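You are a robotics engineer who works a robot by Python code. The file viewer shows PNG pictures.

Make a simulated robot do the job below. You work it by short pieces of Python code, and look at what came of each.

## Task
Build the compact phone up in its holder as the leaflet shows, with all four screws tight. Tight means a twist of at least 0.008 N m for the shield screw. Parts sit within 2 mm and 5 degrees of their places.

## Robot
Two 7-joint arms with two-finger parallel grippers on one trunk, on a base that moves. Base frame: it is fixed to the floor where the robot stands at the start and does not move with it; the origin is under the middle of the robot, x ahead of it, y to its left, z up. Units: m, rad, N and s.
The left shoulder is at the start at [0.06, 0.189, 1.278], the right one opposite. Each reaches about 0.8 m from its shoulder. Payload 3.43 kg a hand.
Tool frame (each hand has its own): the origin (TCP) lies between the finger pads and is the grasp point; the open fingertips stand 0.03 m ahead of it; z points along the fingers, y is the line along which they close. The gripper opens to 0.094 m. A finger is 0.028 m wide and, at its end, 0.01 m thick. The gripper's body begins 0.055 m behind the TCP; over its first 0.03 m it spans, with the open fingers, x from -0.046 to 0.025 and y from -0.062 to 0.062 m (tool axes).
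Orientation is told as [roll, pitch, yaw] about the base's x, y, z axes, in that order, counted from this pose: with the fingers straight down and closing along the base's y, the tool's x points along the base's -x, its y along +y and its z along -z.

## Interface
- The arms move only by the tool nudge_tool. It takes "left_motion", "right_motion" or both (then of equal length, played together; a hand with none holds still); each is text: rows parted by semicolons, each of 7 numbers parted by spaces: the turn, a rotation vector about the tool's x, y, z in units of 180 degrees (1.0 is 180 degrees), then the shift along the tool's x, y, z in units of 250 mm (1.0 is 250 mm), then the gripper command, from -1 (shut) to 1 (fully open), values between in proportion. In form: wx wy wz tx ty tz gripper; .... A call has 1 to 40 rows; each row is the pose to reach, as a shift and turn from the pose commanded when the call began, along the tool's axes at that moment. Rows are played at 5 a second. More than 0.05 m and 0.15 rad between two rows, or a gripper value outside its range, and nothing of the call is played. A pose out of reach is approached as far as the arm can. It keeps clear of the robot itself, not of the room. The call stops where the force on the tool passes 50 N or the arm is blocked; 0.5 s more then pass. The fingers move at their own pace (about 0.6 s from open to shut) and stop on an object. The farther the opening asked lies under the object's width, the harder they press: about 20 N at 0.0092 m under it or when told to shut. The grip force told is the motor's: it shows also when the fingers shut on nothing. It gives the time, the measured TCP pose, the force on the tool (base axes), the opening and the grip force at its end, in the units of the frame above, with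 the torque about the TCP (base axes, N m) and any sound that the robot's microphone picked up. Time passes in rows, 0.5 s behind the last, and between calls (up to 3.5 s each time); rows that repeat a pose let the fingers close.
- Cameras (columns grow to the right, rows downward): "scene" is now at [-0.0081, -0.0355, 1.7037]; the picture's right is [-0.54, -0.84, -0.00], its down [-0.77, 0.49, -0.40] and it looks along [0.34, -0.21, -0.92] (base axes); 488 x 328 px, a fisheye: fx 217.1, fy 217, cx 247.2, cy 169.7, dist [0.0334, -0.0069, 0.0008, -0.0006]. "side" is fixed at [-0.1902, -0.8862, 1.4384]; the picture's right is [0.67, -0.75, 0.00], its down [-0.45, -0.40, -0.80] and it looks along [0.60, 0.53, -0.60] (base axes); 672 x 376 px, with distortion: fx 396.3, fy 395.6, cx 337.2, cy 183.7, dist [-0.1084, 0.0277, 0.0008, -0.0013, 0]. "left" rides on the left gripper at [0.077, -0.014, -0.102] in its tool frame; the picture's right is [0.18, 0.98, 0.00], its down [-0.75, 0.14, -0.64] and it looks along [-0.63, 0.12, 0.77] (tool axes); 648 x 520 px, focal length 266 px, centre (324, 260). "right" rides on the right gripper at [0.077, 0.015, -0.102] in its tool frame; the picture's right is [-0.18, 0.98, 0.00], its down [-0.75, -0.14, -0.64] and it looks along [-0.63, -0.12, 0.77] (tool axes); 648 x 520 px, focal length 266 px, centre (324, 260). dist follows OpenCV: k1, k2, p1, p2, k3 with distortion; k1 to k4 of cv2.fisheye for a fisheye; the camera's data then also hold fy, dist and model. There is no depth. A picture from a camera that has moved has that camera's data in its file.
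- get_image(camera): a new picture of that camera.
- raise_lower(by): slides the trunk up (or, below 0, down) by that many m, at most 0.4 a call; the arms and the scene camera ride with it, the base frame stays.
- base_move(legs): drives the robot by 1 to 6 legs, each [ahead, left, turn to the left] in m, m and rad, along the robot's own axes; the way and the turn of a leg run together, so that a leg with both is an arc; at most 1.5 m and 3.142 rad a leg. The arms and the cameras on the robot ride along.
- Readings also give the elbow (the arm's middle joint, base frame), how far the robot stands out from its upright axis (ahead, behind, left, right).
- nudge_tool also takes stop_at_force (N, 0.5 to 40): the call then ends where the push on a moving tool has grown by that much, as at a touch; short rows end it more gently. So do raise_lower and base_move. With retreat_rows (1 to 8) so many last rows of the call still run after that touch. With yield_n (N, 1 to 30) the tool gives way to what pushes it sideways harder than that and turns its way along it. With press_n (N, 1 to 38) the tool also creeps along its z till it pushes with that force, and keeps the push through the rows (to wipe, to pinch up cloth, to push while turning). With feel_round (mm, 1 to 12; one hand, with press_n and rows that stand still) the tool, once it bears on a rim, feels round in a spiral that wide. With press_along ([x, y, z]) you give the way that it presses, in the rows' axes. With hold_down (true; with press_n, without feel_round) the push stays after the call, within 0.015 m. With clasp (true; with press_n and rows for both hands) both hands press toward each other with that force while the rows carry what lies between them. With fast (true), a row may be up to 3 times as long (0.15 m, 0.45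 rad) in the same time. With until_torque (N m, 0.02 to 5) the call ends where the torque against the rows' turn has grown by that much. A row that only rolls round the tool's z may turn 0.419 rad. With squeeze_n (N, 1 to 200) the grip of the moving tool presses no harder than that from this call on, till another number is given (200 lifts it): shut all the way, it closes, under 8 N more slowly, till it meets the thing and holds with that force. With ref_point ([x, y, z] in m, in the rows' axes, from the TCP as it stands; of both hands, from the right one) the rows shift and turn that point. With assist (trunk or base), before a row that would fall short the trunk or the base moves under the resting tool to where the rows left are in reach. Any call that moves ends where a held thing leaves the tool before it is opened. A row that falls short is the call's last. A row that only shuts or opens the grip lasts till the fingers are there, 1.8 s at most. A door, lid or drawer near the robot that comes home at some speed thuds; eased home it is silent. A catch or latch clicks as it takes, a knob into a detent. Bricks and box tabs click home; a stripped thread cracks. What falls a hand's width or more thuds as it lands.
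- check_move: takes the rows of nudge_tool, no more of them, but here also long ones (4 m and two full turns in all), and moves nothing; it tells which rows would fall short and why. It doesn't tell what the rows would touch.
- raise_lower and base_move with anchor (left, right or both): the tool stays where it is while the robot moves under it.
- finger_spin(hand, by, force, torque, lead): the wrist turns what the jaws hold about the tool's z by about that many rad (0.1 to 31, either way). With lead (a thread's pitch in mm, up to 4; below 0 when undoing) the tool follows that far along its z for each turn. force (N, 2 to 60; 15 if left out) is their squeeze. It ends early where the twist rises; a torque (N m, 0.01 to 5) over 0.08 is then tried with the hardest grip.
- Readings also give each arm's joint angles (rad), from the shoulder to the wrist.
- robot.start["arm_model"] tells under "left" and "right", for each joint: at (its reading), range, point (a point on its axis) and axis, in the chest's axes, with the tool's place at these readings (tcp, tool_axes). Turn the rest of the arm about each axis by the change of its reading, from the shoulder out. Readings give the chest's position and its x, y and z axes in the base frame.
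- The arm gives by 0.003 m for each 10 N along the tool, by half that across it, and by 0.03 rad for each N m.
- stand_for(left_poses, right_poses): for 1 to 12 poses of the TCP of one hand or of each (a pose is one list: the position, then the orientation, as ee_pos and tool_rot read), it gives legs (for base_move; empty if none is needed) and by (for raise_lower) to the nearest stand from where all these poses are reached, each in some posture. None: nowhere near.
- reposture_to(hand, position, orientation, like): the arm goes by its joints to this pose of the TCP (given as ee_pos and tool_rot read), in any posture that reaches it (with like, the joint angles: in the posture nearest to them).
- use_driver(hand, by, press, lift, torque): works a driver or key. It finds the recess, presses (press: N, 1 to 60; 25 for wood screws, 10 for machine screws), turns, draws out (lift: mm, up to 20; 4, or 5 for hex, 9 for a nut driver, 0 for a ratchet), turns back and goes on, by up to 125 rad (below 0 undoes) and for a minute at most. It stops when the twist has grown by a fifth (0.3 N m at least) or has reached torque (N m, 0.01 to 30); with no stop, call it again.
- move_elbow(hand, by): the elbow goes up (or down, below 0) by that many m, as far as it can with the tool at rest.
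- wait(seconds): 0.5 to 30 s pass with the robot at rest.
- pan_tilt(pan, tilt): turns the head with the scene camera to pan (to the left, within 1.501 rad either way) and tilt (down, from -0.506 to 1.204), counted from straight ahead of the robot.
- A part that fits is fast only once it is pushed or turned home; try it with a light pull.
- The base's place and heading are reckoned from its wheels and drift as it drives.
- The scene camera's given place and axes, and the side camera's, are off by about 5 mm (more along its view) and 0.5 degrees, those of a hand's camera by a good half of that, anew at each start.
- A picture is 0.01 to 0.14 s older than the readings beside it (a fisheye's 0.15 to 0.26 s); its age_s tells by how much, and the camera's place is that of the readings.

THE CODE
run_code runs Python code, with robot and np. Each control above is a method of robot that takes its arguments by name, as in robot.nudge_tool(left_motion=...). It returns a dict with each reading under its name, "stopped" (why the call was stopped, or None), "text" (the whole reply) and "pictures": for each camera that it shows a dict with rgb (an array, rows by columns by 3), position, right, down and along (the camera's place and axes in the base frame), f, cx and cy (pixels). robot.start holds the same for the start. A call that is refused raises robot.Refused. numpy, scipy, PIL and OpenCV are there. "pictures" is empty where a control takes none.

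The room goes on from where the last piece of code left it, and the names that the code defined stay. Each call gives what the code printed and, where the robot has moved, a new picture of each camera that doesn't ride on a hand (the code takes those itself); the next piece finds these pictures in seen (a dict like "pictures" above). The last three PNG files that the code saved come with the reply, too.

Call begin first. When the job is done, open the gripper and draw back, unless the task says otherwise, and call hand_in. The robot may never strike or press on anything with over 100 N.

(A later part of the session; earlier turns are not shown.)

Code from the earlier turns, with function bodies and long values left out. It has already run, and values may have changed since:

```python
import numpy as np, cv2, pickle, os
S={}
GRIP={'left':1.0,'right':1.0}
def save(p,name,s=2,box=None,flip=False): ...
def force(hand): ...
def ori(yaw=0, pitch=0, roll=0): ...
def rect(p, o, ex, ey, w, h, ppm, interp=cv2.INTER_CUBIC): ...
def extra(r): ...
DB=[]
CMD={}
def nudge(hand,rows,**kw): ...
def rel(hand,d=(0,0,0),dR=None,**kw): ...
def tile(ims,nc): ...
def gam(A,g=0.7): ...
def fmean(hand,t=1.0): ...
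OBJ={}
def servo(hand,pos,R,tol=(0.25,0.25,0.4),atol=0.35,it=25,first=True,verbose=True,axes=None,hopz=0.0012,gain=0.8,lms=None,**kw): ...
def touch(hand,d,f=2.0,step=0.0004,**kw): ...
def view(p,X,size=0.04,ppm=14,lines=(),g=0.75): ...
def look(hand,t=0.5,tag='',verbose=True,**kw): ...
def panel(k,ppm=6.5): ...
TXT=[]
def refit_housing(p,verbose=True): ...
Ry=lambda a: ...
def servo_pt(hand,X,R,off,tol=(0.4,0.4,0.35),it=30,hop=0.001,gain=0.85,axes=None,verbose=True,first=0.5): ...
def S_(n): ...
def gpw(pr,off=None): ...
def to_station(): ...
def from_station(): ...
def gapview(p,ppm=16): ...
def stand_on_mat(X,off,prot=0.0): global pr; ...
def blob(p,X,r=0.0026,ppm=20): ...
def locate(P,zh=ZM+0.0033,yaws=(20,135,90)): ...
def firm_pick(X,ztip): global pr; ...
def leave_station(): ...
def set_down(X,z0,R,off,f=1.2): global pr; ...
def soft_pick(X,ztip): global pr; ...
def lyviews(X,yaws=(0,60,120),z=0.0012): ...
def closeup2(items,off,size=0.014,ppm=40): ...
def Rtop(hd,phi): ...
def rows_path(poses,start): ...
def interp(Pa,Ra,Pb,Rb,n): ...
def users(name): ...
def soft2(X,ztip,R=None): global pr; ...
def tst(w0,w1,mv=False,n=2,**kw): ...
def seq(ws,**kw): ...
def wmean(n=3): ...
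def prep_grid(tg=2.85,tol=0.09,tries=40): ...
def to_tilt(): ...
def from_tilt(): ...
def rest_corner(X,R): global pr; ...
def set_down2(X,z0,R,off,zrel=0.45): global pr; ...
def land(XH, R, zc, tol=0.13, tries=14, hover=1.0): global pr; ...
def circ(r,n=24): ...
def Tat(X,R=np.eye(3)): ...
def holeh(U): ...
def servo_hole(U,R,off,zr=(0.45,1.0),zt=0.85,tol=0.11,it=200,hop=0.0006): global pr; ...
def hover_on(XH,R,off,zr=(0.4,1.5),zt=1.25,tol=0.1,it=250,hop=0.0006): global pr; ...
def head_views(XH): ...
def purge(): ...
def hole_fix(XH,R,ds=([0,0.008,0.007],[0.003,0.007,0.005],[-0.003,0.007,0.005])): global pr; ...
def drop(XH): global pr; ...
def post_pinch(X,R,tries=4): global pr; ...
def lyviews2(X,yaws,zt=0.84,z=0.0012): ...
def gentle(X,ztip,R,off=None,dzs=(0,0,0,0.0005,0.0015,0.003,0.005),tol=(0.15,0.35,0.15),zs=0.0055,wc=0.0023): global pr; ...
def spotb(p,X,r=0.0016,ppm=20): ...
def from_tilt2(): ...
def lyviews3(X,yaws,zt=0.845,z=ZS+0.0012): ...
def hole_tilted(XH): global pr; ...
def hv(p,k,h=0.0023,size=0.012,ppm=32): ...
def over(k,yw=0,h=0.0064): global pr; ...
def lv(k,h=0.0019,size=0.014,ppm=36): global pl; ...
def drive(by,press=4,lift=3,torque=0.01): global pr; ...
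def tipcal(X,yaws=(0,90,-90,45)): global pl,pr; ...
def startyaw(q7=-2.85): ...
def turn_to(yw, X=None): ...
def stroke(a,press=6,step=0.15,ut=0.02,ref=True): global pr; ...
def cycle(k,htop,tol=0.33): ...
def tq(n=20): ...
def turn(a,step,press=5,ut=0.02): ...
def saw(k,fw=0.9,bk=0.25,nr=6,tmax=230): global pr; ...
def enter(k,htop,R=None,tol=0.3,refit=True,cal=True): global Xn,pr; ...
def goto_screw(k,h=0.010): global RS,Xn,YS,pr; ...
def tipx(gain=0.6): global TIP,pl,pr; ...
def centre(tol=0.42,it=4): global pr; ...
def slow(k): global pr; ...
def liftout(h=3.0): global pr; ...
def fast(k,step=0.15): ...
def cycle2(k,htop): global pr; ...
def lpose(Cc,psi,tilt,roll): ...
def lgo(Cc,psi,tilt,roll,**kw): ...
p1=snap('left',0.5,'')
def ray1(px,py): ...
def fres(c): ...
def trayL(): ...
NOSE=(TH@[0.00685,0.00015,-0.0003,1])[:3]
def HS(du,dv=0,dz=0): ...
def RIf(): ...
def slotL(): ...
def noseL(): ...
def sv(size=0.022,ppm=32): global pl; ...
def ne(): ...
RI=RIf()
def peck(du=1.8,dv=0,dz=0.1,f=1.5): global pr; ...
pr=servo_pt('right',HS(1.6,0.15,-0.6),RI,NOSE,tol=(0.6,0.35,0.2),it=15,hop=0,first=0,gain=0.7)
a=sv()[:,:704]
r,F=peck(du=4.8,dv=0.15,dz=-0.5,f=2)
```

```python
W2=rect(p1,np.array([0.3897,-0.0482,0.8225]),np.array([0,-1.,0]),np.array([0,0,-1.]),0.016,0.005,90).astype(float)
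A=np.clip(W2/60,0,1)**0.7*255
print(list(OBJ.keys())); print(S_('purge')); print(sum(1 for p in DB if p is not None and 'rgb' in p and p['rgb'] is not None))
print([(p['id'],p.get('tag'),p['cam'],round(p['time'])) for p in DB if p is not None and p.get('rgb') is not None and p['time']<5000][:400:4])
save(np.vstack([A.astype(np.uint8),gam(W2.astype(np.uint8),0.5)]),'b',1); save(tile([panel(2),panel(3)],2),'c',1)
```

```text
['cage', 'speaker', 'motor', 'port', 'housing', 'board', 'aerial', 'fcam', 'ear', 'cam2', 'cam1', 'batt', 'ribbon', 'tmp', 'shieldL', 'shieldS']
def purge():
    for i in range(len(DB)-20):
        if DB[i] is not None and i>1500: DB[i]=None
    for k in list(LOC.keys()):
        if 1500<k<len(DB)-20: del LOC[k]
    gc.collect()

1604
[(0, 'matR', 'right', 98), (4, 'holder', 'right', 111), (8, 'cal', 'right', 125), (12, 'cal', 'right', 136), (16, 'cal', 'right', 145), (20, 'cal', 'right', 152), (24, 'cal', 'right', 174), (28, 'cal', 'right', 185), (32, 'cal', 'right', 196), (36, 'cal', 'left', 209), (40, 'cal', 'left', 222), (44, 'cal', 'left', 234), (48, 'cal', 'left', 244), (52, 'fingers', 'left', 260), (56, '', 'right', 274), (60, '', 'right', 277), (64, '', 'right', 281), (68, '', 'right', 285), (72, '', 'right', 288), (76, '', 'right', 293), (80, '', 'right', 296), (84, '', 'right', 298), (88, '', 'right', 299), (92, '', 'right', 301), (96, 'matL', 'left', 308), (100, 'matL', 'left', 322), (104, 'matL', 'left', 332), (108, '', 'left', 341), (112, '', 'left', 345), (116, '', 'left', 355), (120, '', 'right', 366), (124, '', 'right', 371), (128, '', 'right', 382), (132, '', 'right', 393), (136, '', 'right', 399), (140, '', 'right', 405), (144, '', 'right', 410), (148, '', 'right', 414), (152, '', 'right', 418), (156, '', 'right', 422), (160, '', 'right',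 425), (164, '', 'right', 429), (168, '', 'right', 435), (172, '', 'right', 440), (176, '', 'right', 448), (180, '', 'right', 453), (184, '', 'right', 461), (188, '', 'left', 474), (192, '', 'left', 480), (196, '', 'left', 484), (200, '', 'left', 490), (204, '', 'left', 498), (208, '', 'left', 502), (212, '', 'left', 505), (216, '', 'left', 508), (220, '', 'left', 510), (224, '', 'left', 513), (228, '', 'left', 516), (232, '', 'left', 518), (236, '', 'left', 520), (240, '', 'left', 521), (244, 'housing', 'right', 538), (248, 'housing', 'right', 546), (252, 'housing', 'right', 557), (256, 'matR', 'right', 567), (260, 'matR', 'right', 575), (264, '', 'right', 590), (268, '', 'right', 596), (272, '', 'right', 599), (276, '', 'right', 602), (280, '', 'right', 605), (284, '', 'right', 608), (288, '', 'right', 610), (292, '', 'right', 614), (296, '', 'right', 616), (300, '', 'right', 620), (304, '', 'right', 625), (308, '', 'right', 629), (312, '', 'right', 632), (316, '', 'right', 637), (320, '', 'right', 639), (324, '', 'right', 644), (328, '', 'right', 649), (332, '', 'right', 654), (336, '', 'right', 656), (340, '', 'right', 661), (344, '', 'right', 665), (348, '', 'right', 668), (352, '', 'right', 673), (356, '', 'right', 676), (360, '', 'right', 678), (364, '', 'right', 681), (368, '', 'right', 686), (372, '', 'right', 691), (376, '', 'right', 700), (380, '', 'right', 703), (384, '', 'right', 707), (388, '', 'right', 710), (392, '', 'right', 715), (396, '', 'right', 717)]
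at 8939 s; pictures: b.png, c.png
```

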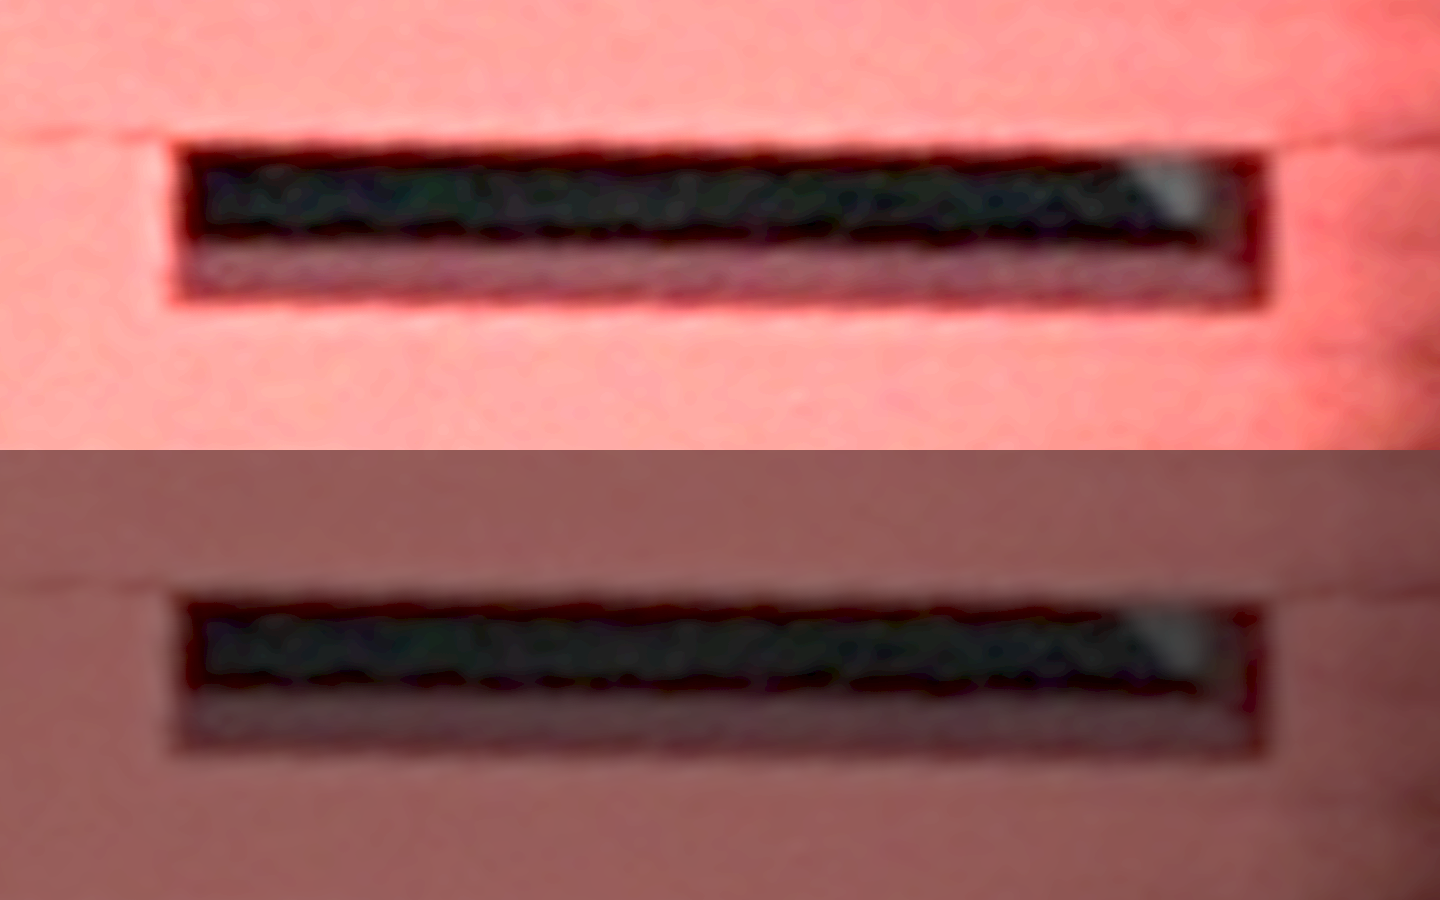

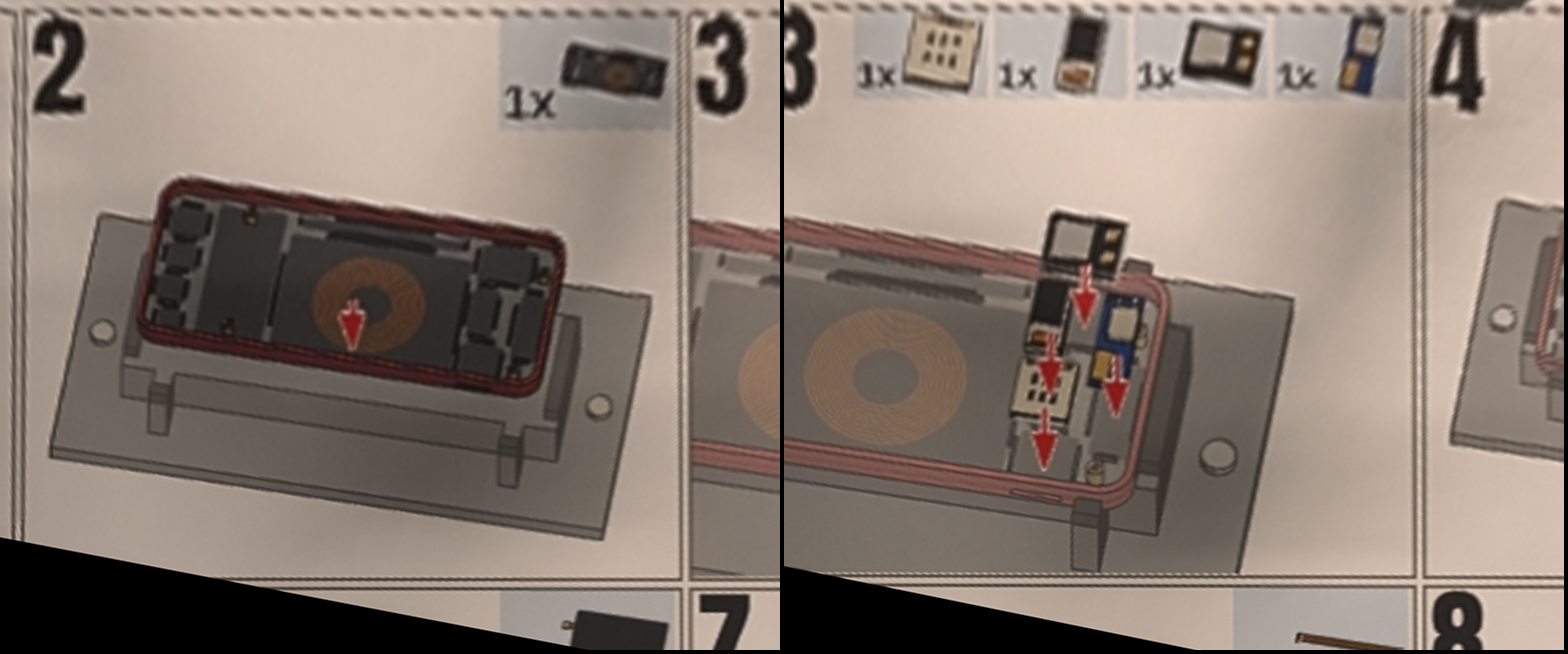

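```python
def peck2(du=4.6,dv=0,dz=-0.55,f=1.5,back=1.6):
    global pr
    c,Rc=CMD['right']; e=ne(); Rh=OBJ['housing']['T'][:3,:3]; rows=[]
    us=[min(back,e[0]),min(back,e[0])]+list(np.linspace(back,du,int(np.ceil((du-back)/0.4))+1)[1:])
    for u in us:
        d=np.r_[u-e[0],dv-e[1],dz-e[2]]/1e3; rows.append(np.r_[0,0,0,Rc.T@(Rh@d)/0.25,GRIP['right']])
    r=nudge('right',rows,stop_at_force=f); F=fmean('right',0.8); pr=look('right',0,verbose=False); refit_housing(pr,False)
    print('  peck',np.round(ne(),2),'F',np.round(F,2),(r['stopped'] or '')[:17],'w',S['right_gripper_width'],'H',np.round(OBJ['housing']['T'][:2,3]*1e3,2),[x for x in extra(r) if 'force on the tool' not in x]); return r,F
refit_housing(pr); print(ne())
import io,contextlib
for i in range(8):
    r,F=peck2(dz=-0.5)
    if ne()[0]>3.6: break
save(sv(),'b',1)
```

```text
housing xyz [419.02  -0.77 825.8 ] rx 0.00 ry 0.00 yaw -0.06 n 27
[ 2.7026  0.3265 -0.9883]
  peck [ 2.41  0.05 -0.59] F [-0.1  -0.45 -0.62] stopped in row 10 w 0.0119 H [418.99  -0.81] []
  peck [ 2.44  0.31 -0.6 ] F [-0.25 -1.01 -0.55] stopped in row 7  w 0.0119 H [418.96  -0.81] []
  peck [ 2.45  0.29 -0.53] F [-0.06 -0.83 -0.62] stopped in row 8  w 0.0119 H [418.98  -0.72] []
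  peck [ 2.46  0.21 -0.24] F [-0.06 -0.86 -0.62] stopped in row 7  w 0.0119 H [418.93  -0.74] []
  peck [ 2.98 -0.26 -1.09] F [-0.07  0.54  0.03] stopped in row 10 w 0.0119 H [418.86  -1.48] []
  peck [ 2.51 -0.51  0.79] F [-0.07 -0.15 -0.34] stopped in row 9  w 0.0119 H [418.77  -0.96] []
  peck [ 2.3   0.44 -0.68] F [ 0.24 -0.85 -0.91] stopped in row 3  w 0.0119 H [418.73  -0.95] []
  peck [ 2.48 -0.   -0.5 ] F [-0.11  0.36 -0.52] stopped in row 8  w 0.0119 H [418.97  -0.78] []
at 8962 s; pictures: scene, side, b.png
```

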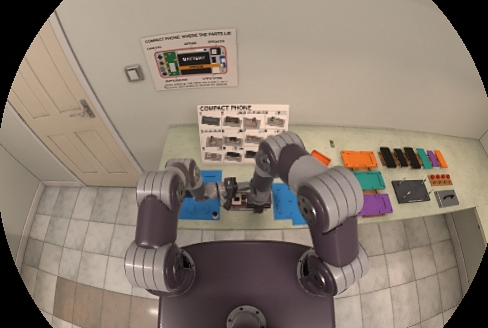

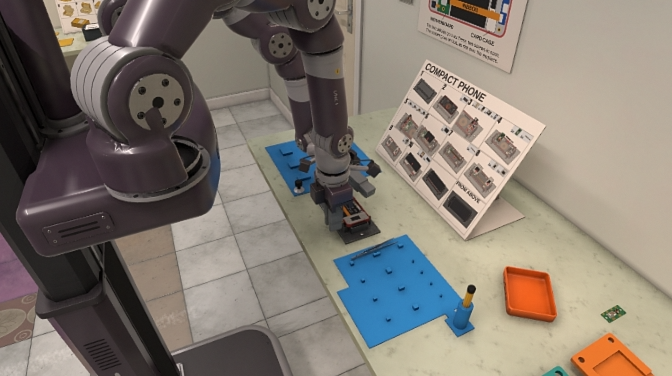

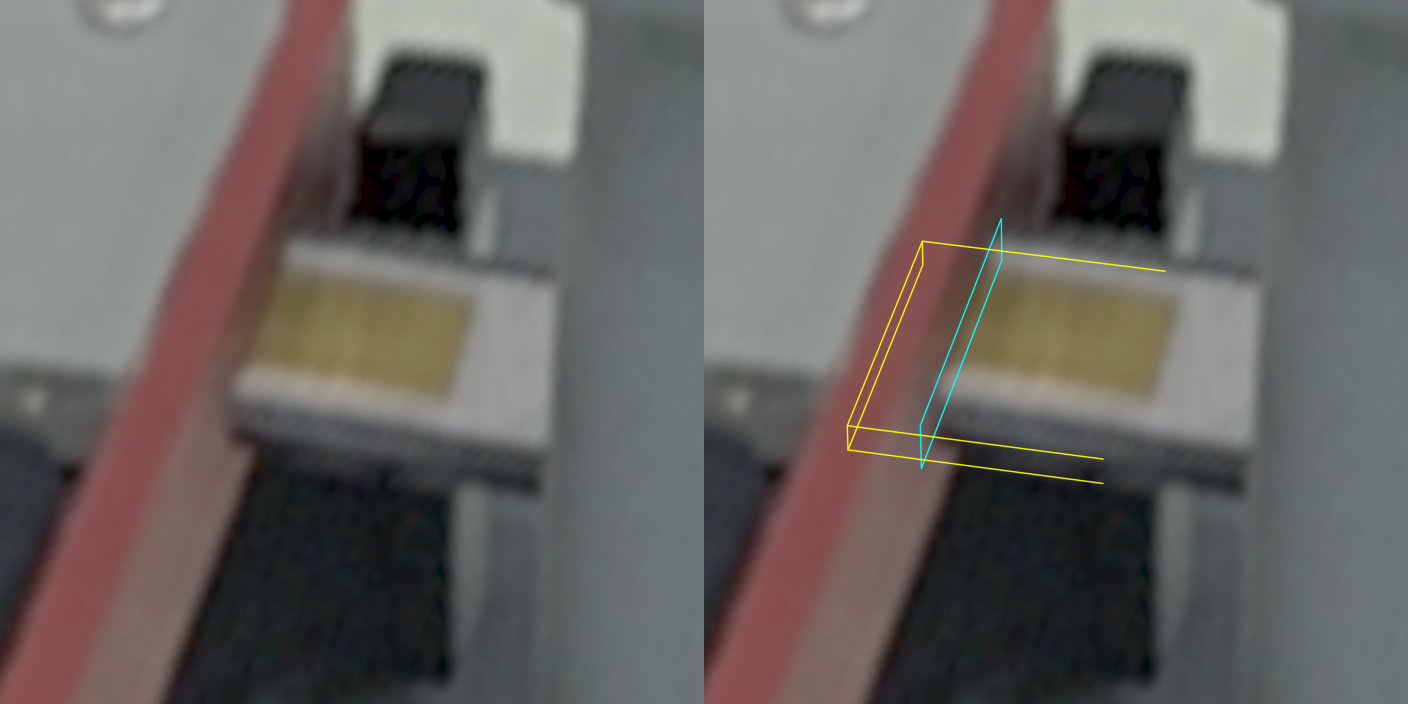

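```python
for i in range(6):
    r,F=peck2(dz=-1.2,dv=0.0,f=2.0)
    if ne()[0]>3.6: break
save(sv(),'b',1)
```

```text
peck [ 4.03  0.26 -1.39] F [-0.43 -0.2  -0.37]  w 0.0119 H [419.11  -0.83] []
at 8965 s; pictures: scene, side, b.png
```

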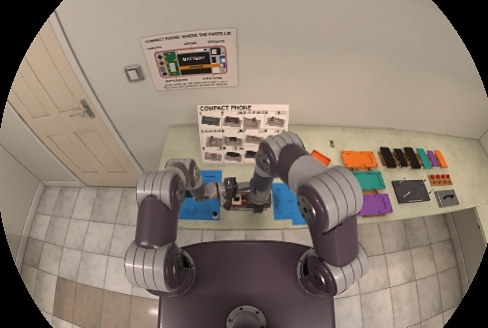

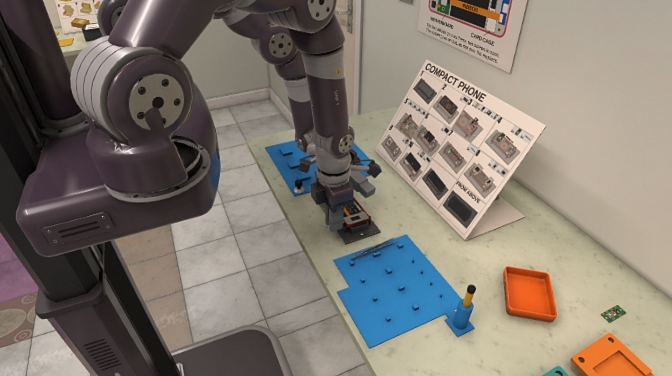

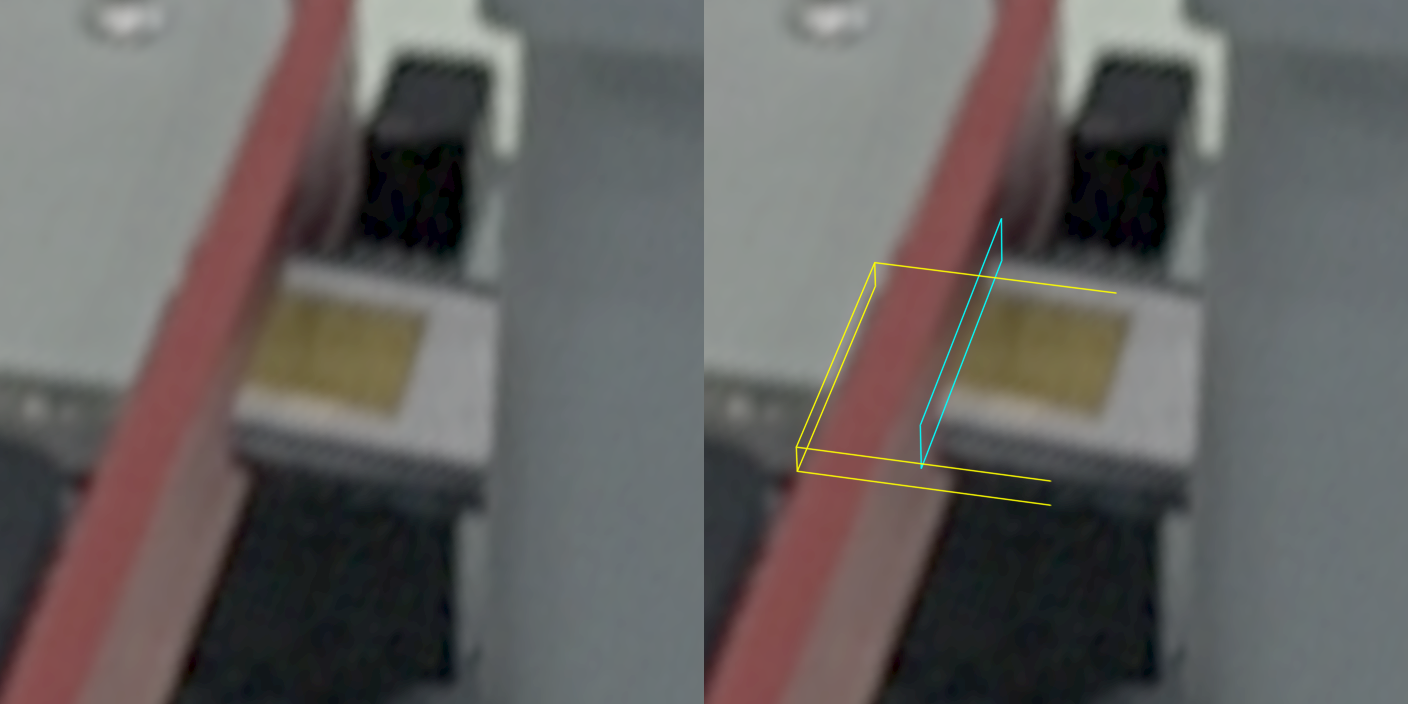

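```python
r,F=peck2(du=6.8,dz=-1.0,dv=0.1,f=2.5,back=4.0); a=sv()[:,:704]
if not r['stopped']: r,F=peck2(du=9.0,dz=-0.8,dv=0.1,f=2.5,back=ne()[0])
save(np.hstack([a,sv()[:,:704]]),'b',1); save(view(pr,HS(-4),0.04,18,g=0.7),'c',1)
```

```text
peck [ 6.31 -0.08 -1.3 ] F [-1.24 -0.11 -0.79]  w 0.0119 H [419.09  -0.96] []
  peck [ 8.89  0.33 -0.84] F [ 0.13 -0.97 -0.83] stopped in row 9  w 0.0119 H [418.84  -0.73] []
at 8971 s; pictures: scene, side, b.png, c.png
```

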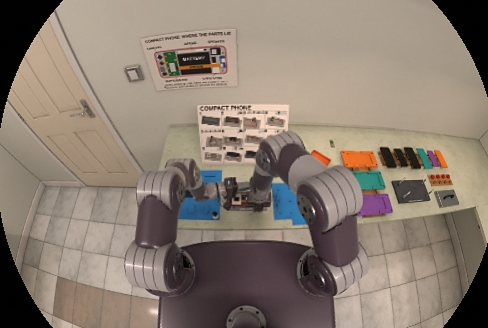

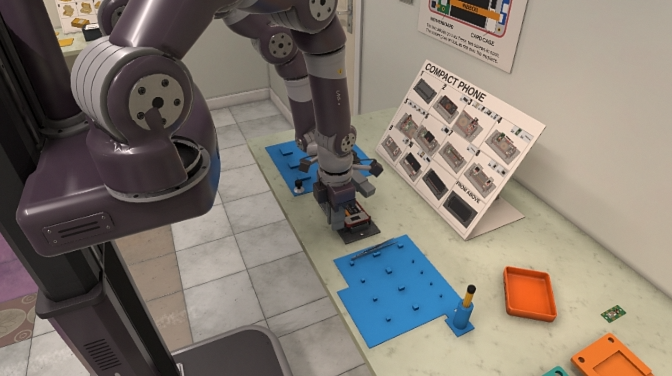

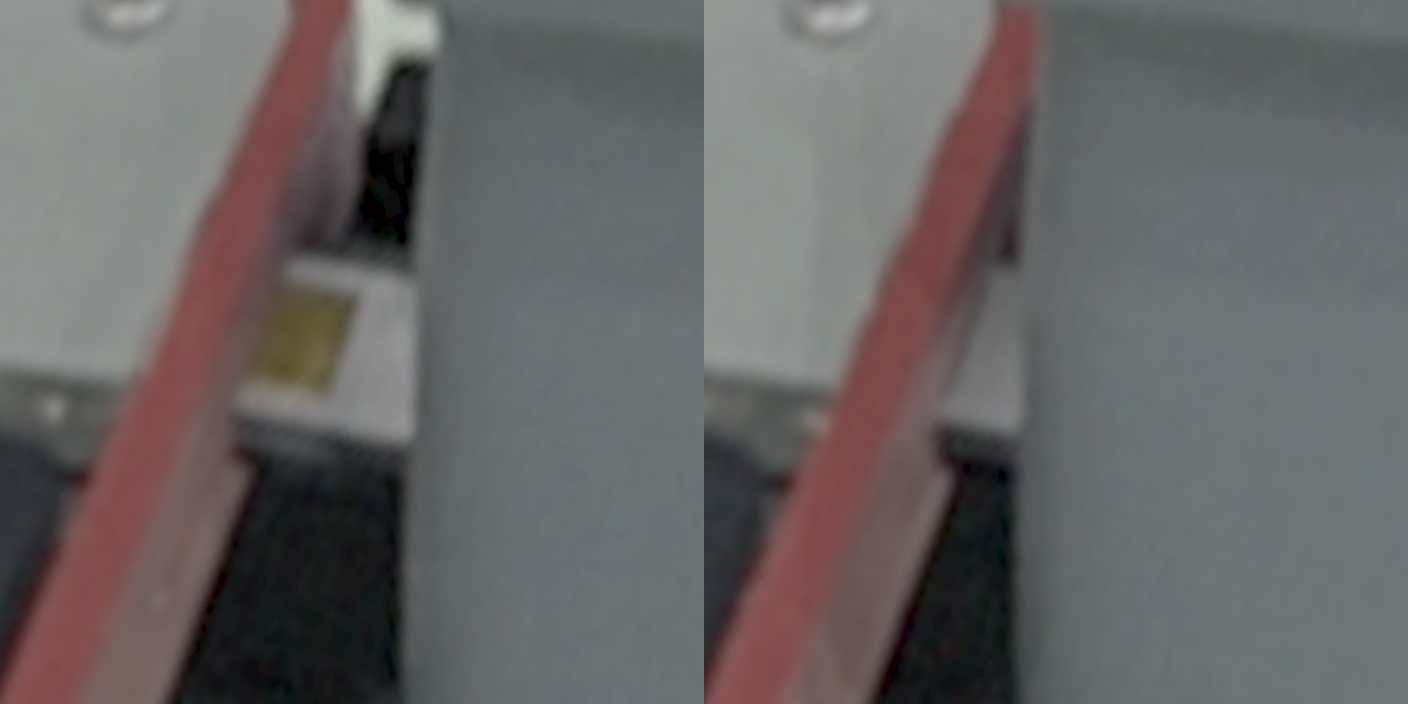

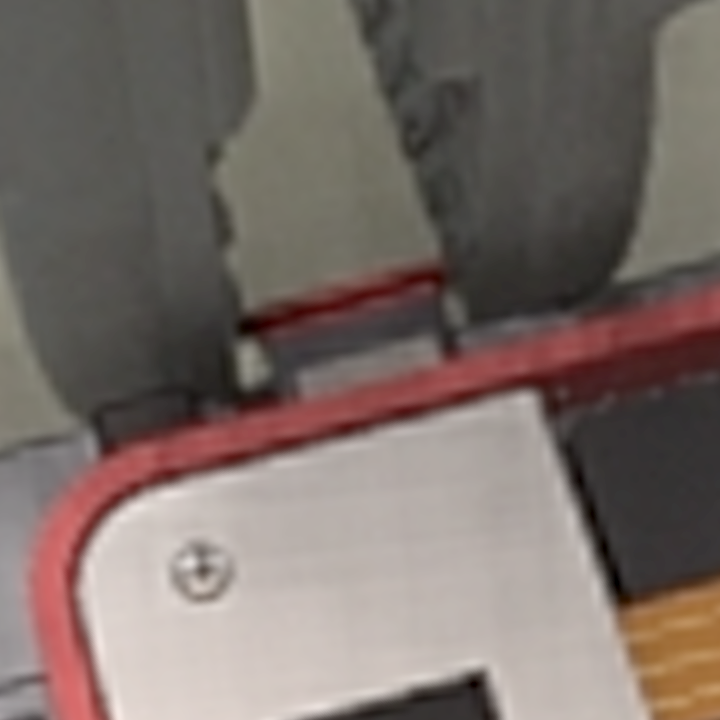

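```python
w=seq([15.5,15.5,19,19]); pr=look('right',0,verbose=False); print(w,np.round(ne(),2),force('right'))
r=rel('right',[-0.010,0,0],step=0.0015,quiet=True,stop_at_force=3); pr=look('right',verbose=False); refit_housing(pr)
save(np.hstack([sv(0.03,23.5)[:704,:704],view(pr,HS(-4),0.04,17.6,g=0.7)]),'b',1)
```

```text
19.1 [ 9.05  1.08 -0.37] [ 0.6135  0.5946 -0.3   ]
  housing xyz [419.14  -0.61 825.8 ] rx 0.00 ry 0.00 yaw -0.12 n 29
at 8974 s; pictures: scene, side, b.png
```

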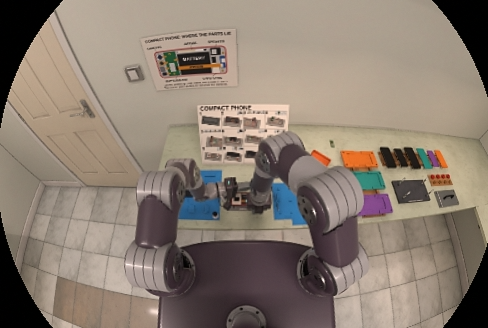

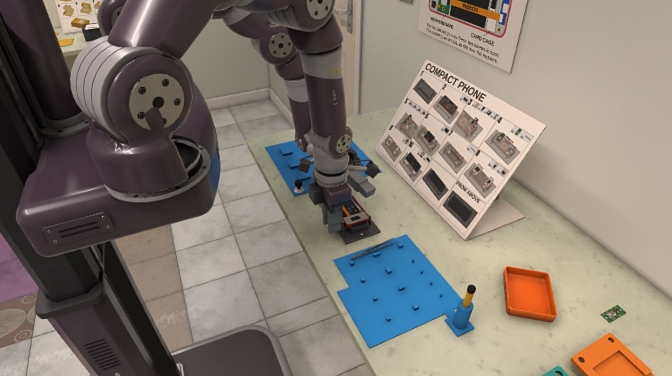

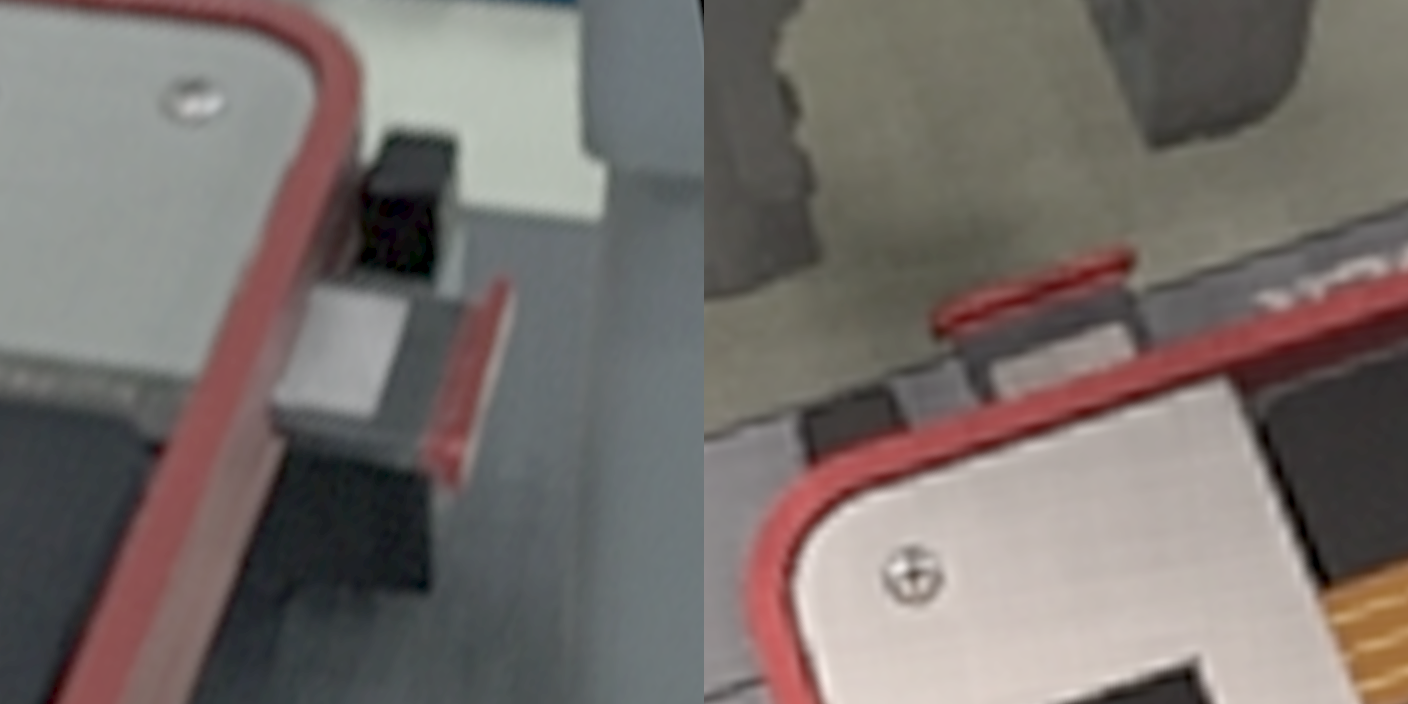

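```python
FE=np.array([0.0146,0.00015,0.0256]); RP=OBJ['housing']['T'][:3,:3]@ori(180)
seq([0,0,0]); pr=look('right',0,verbose=False)
pr=servo('right',HS(-10.5,2.4,-0.7)-RP@FE,RP,tol=(0.7,0.5,0.6),atol=0.3,hopz=0.0008,step=0.002)
def fe(): return OBJ['housing']['T'][:3,:3].T@(gpw(pr,FE)-HS(0))*1e3
print(fe())
r=touch('right',[0.0105,0,0.0002],f=2.0,step=0.0004); F=fmean('right',0.6); pr=look('right',0,verbose=False); refit_housing(pr); print(fe(),F,extra(r))
save(np.hstack([sv(0.03,23.5)[:704,:704],view(pr,HS(-4),0.04,17.6,g=0.7)]),'b',1)
```

```text
servo right it 2 ok err mm [-0.62 -0.17 -0.31] deg [-0.09  0.14  0.2 ] sd [0.05 0.05 0.05] id 6274 F [0.2 0.8 0. ]
[-11.1768   2.2417  -1.0456]
  housing xyz [419.    -0.97 825.8 ] rx 0.00 ry 0.00 yaw -0.06 n 25
[-1.1915  2.9103 -1.7579] [ 0.0146 -0.2336  0.17  ] []
at 8984 s; pictures: scene, side, b.png
```

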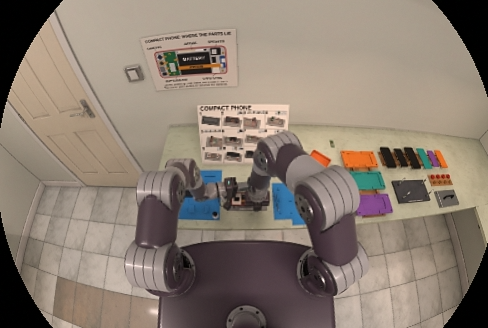

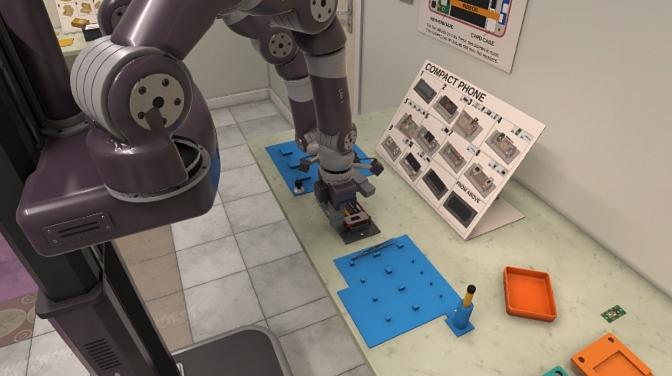

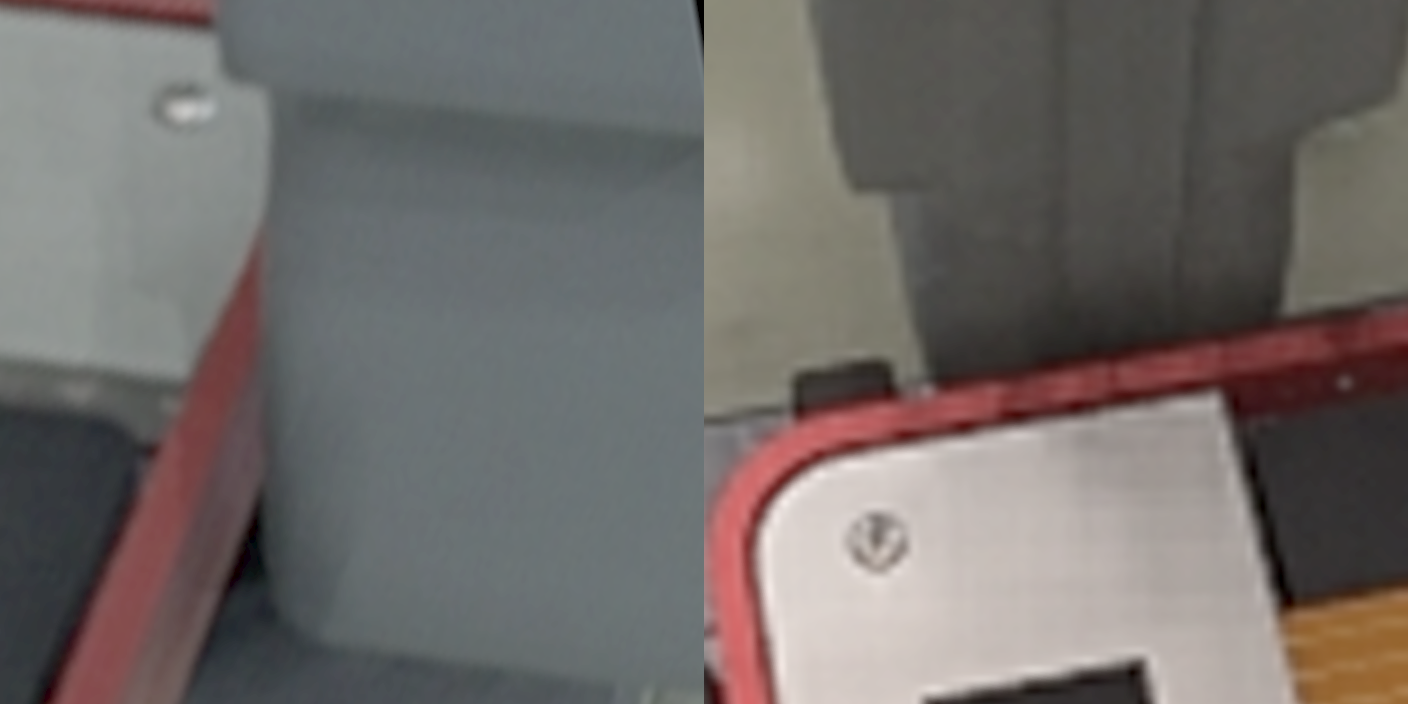

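```python
r=touch('right',[0.002,0,0.0004],f=2.0,step=0.0003); F=fmean('right',0.6); pr=look('right',0,verbose=False); print(fe(),F,extra(r))
if r['stopped'] or F[0]<-1:
    Rc=CMD['right'][1]
    r=nudge('right',[np.r_[np.zeros(6),-1.0]]*8,press_n=4,press_along=[float(v) for v in Rc.T@[1,0,0]]); F=fmean('right',0.6); pr=look('right',0,verbose=False); refit_housing(pr); print(fe(),F,extra(r))
r=rel('right',[-0.012,0,0],step=0.0015,quiet=True); pr=look('right',verbose=False); refit_housing(pr)
save(np.hstack([sv(0.03,23.5)[:704,:704],view(pr,HS(-4),0.04,17.6,g=0.7)]),'b',1)
```

```text
right p [ 0.3739 -0.0445  0.8515] ypr [-179.86    0.23    0.23] F [-0.6  0.7 -0.4] w 0.0002 gf 16.1 stop stopped in row 3 (right hand): the force on the tool changed
[-0.6222  2.7364 -1.2865] [-0.028   0.0642  0.05  ] ["stopped in row 3 (right hand): the force on the tool changed by as much as was asked; the commanded pose now lies on the row's line, as far along as the tool got"]
  housing xyz [419.01  -0.86 825.8 ] rx 0.00 ry 0.00 yaw 0.01 n 25
[-0.5827  2.7284 -1.2173] [-3.7514  0.1977  0.41  ] []
  housing xyz [419.11  -0.9  825.8 ] rx 0.00 ry 0.00 yaw -0.07 n 26
at 8991 s; pictures: scene, side, b.png
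```

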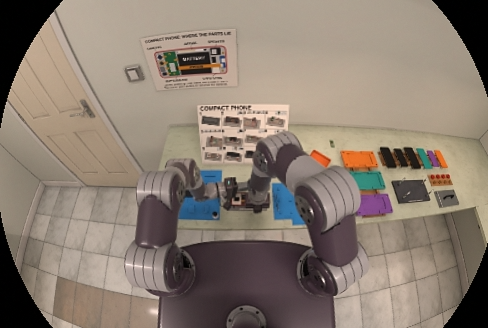

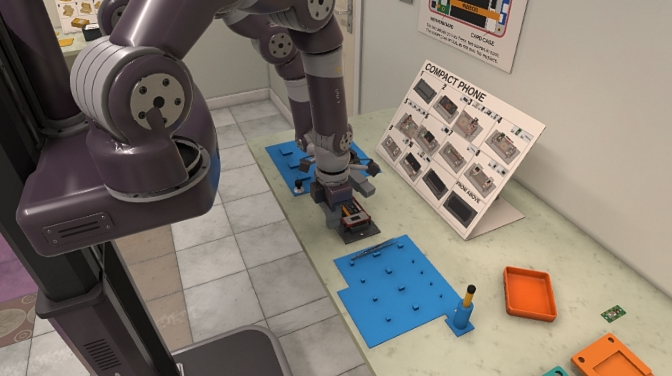

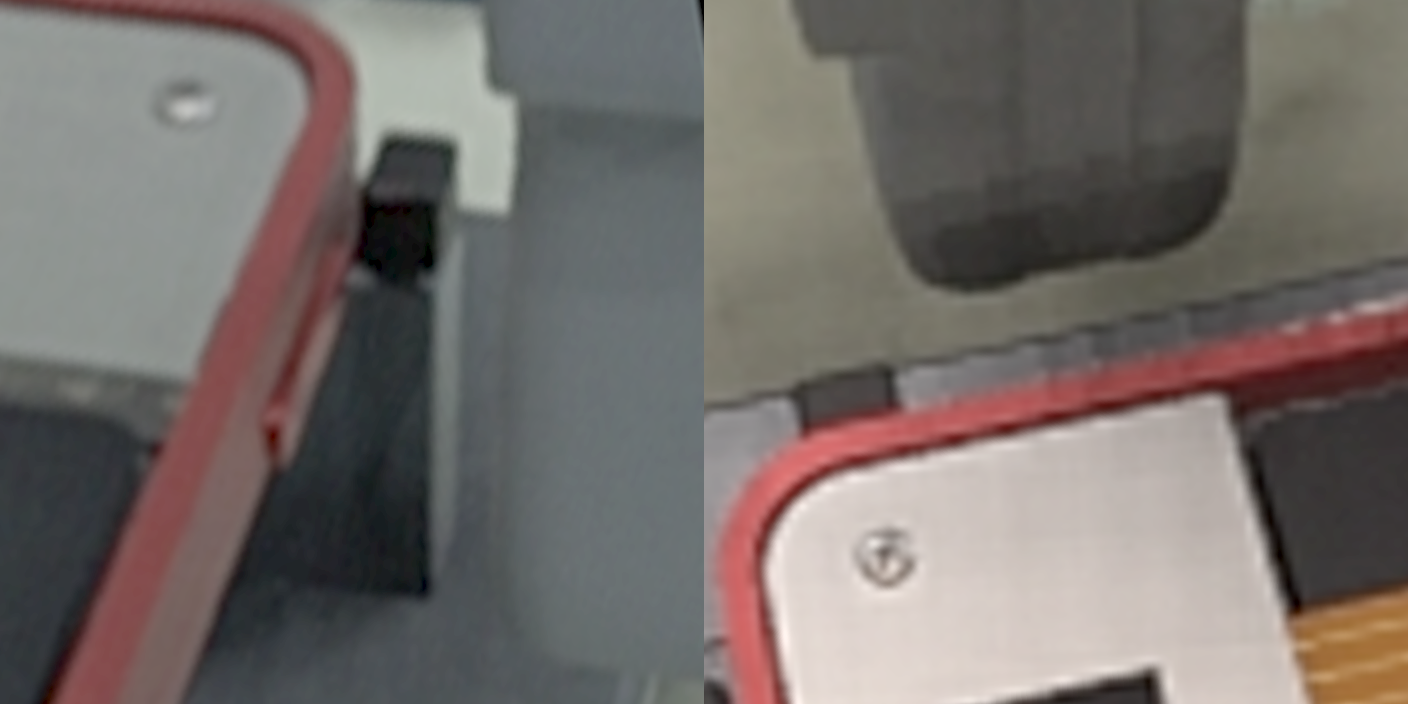

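```python
for t,tx in TXT:
    for l in tx.split('\n'):
        if any(w in l.lower() for w in ('sound','heard','snap','click','crack','thud')): print(t,l[:150])
print(len(TXT))
```

```text
1365.5 heard: snap
1461.4 heard: snap
1523.1 heard: snap
1628.7 heard: snap
1713.2 heard: snap
1769.2 heard: pop, pop
1838.2 heard: click, click
1842.0 heard: click, click, click
1846.2 heard: click
1862.9 heard: click
1991.9 heard: click
1997.0 heard: click
2004.5 heard: click
2010.6 heard: click
2018.7 heard: click
2021.3 heard: click
2032.0 heard: click
2075.5 heard: click
2099.1 heard: click
2150.0 heard: click
2542.6 heard: click
2572.2 heard: click
2575.3 heard: pop
2642.5 heard: click
2645.5 heard: pop
2684.7 heard: click
2900.4 heard: snap
2977.7 heard: snap
3057.8 heard: snap
3127.7 heard: snap
3237.8 heard: snap
3381.3 heard: snap
3946.2 heard: thud
4211.9 heard: snap
4241.1 heard: snap
8335
at 8991 s; pictures: none, as the robot has not moved
```

```python
FE=np.array([0.0146,0.00015,0.0271]); RP=OBJ['housing']['T'][:3,:3]@Ry(-5)@ori(180)
pr=servo('right',HS(-3.5,2.2,-0.5)-RP@FE,RP,tol=(0.7,0.5,0.4),atol=0.4,hopz=0.0008,step=0.002); print(fe())
r=touch('right',[0.0045,0,0.0003],f=2.0,step=0.0004); F=fmean('right',0.6); pr=look('right',0,verbose=False); print(fe(),F)
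for f in (5,8):
    Rc=CMD['right'][1]
    r=nudge('right',[np.r_[np.zeros(6),-1.0]]*8,press_n=f,press_along=[float(v) for v in Rc.T@[1,0,0]]); F=fmean('right',0.6); pr=look('right',0,verbose=False); refit_housing(pr,False); print(f,fe(),F,extra(r))
    if 'snap' in r['text'] or 'click' in r['text']: break
a=sv(0.016,44)[:704,:704]
r=rel('right',[-0.012,0,0],step=0.0015,quiet=True); pr=look('right',verbose=False); refit_housing(pr)
save(np.hstack([a,sv(0.016,44)[:704,:704]]),'b',1)
```

```text
servo right it 4 ok err mm [-0.12 -0.11  0.17] deg [ 0.35 -0.2  -0.05] sd [0.06 0.05 0.07] id 6285 F [-0.2 -0.6  0.4]
[-3.5321  2.2375 -0.2719]
right p [ 0.371  -0.0426  0.8536] ypr [179.91  -4.93  -0.34] F [-1.5  0.3  0.3] w 0.0002 gf 15.6 stop stopped in row 12 (right hand): the force on the tool change
[-0.9202  3.2381 -0.0271] [-0.3444 -0.161  -0.13  ]
5 [-0.5067  2.208  -1.2693] [-5.7855  0.0093  1.36  ] []
8 [-0.4317  2.2786 -1.4724] [-7.5748 -0.7159  0.52  ] []
  housing xyz [419.12  -0.88 825.8 ] rx 0.00 ry 0.00 yaw -0.05 n 26
at 9006 s; pictures: scene, side, b.png
```

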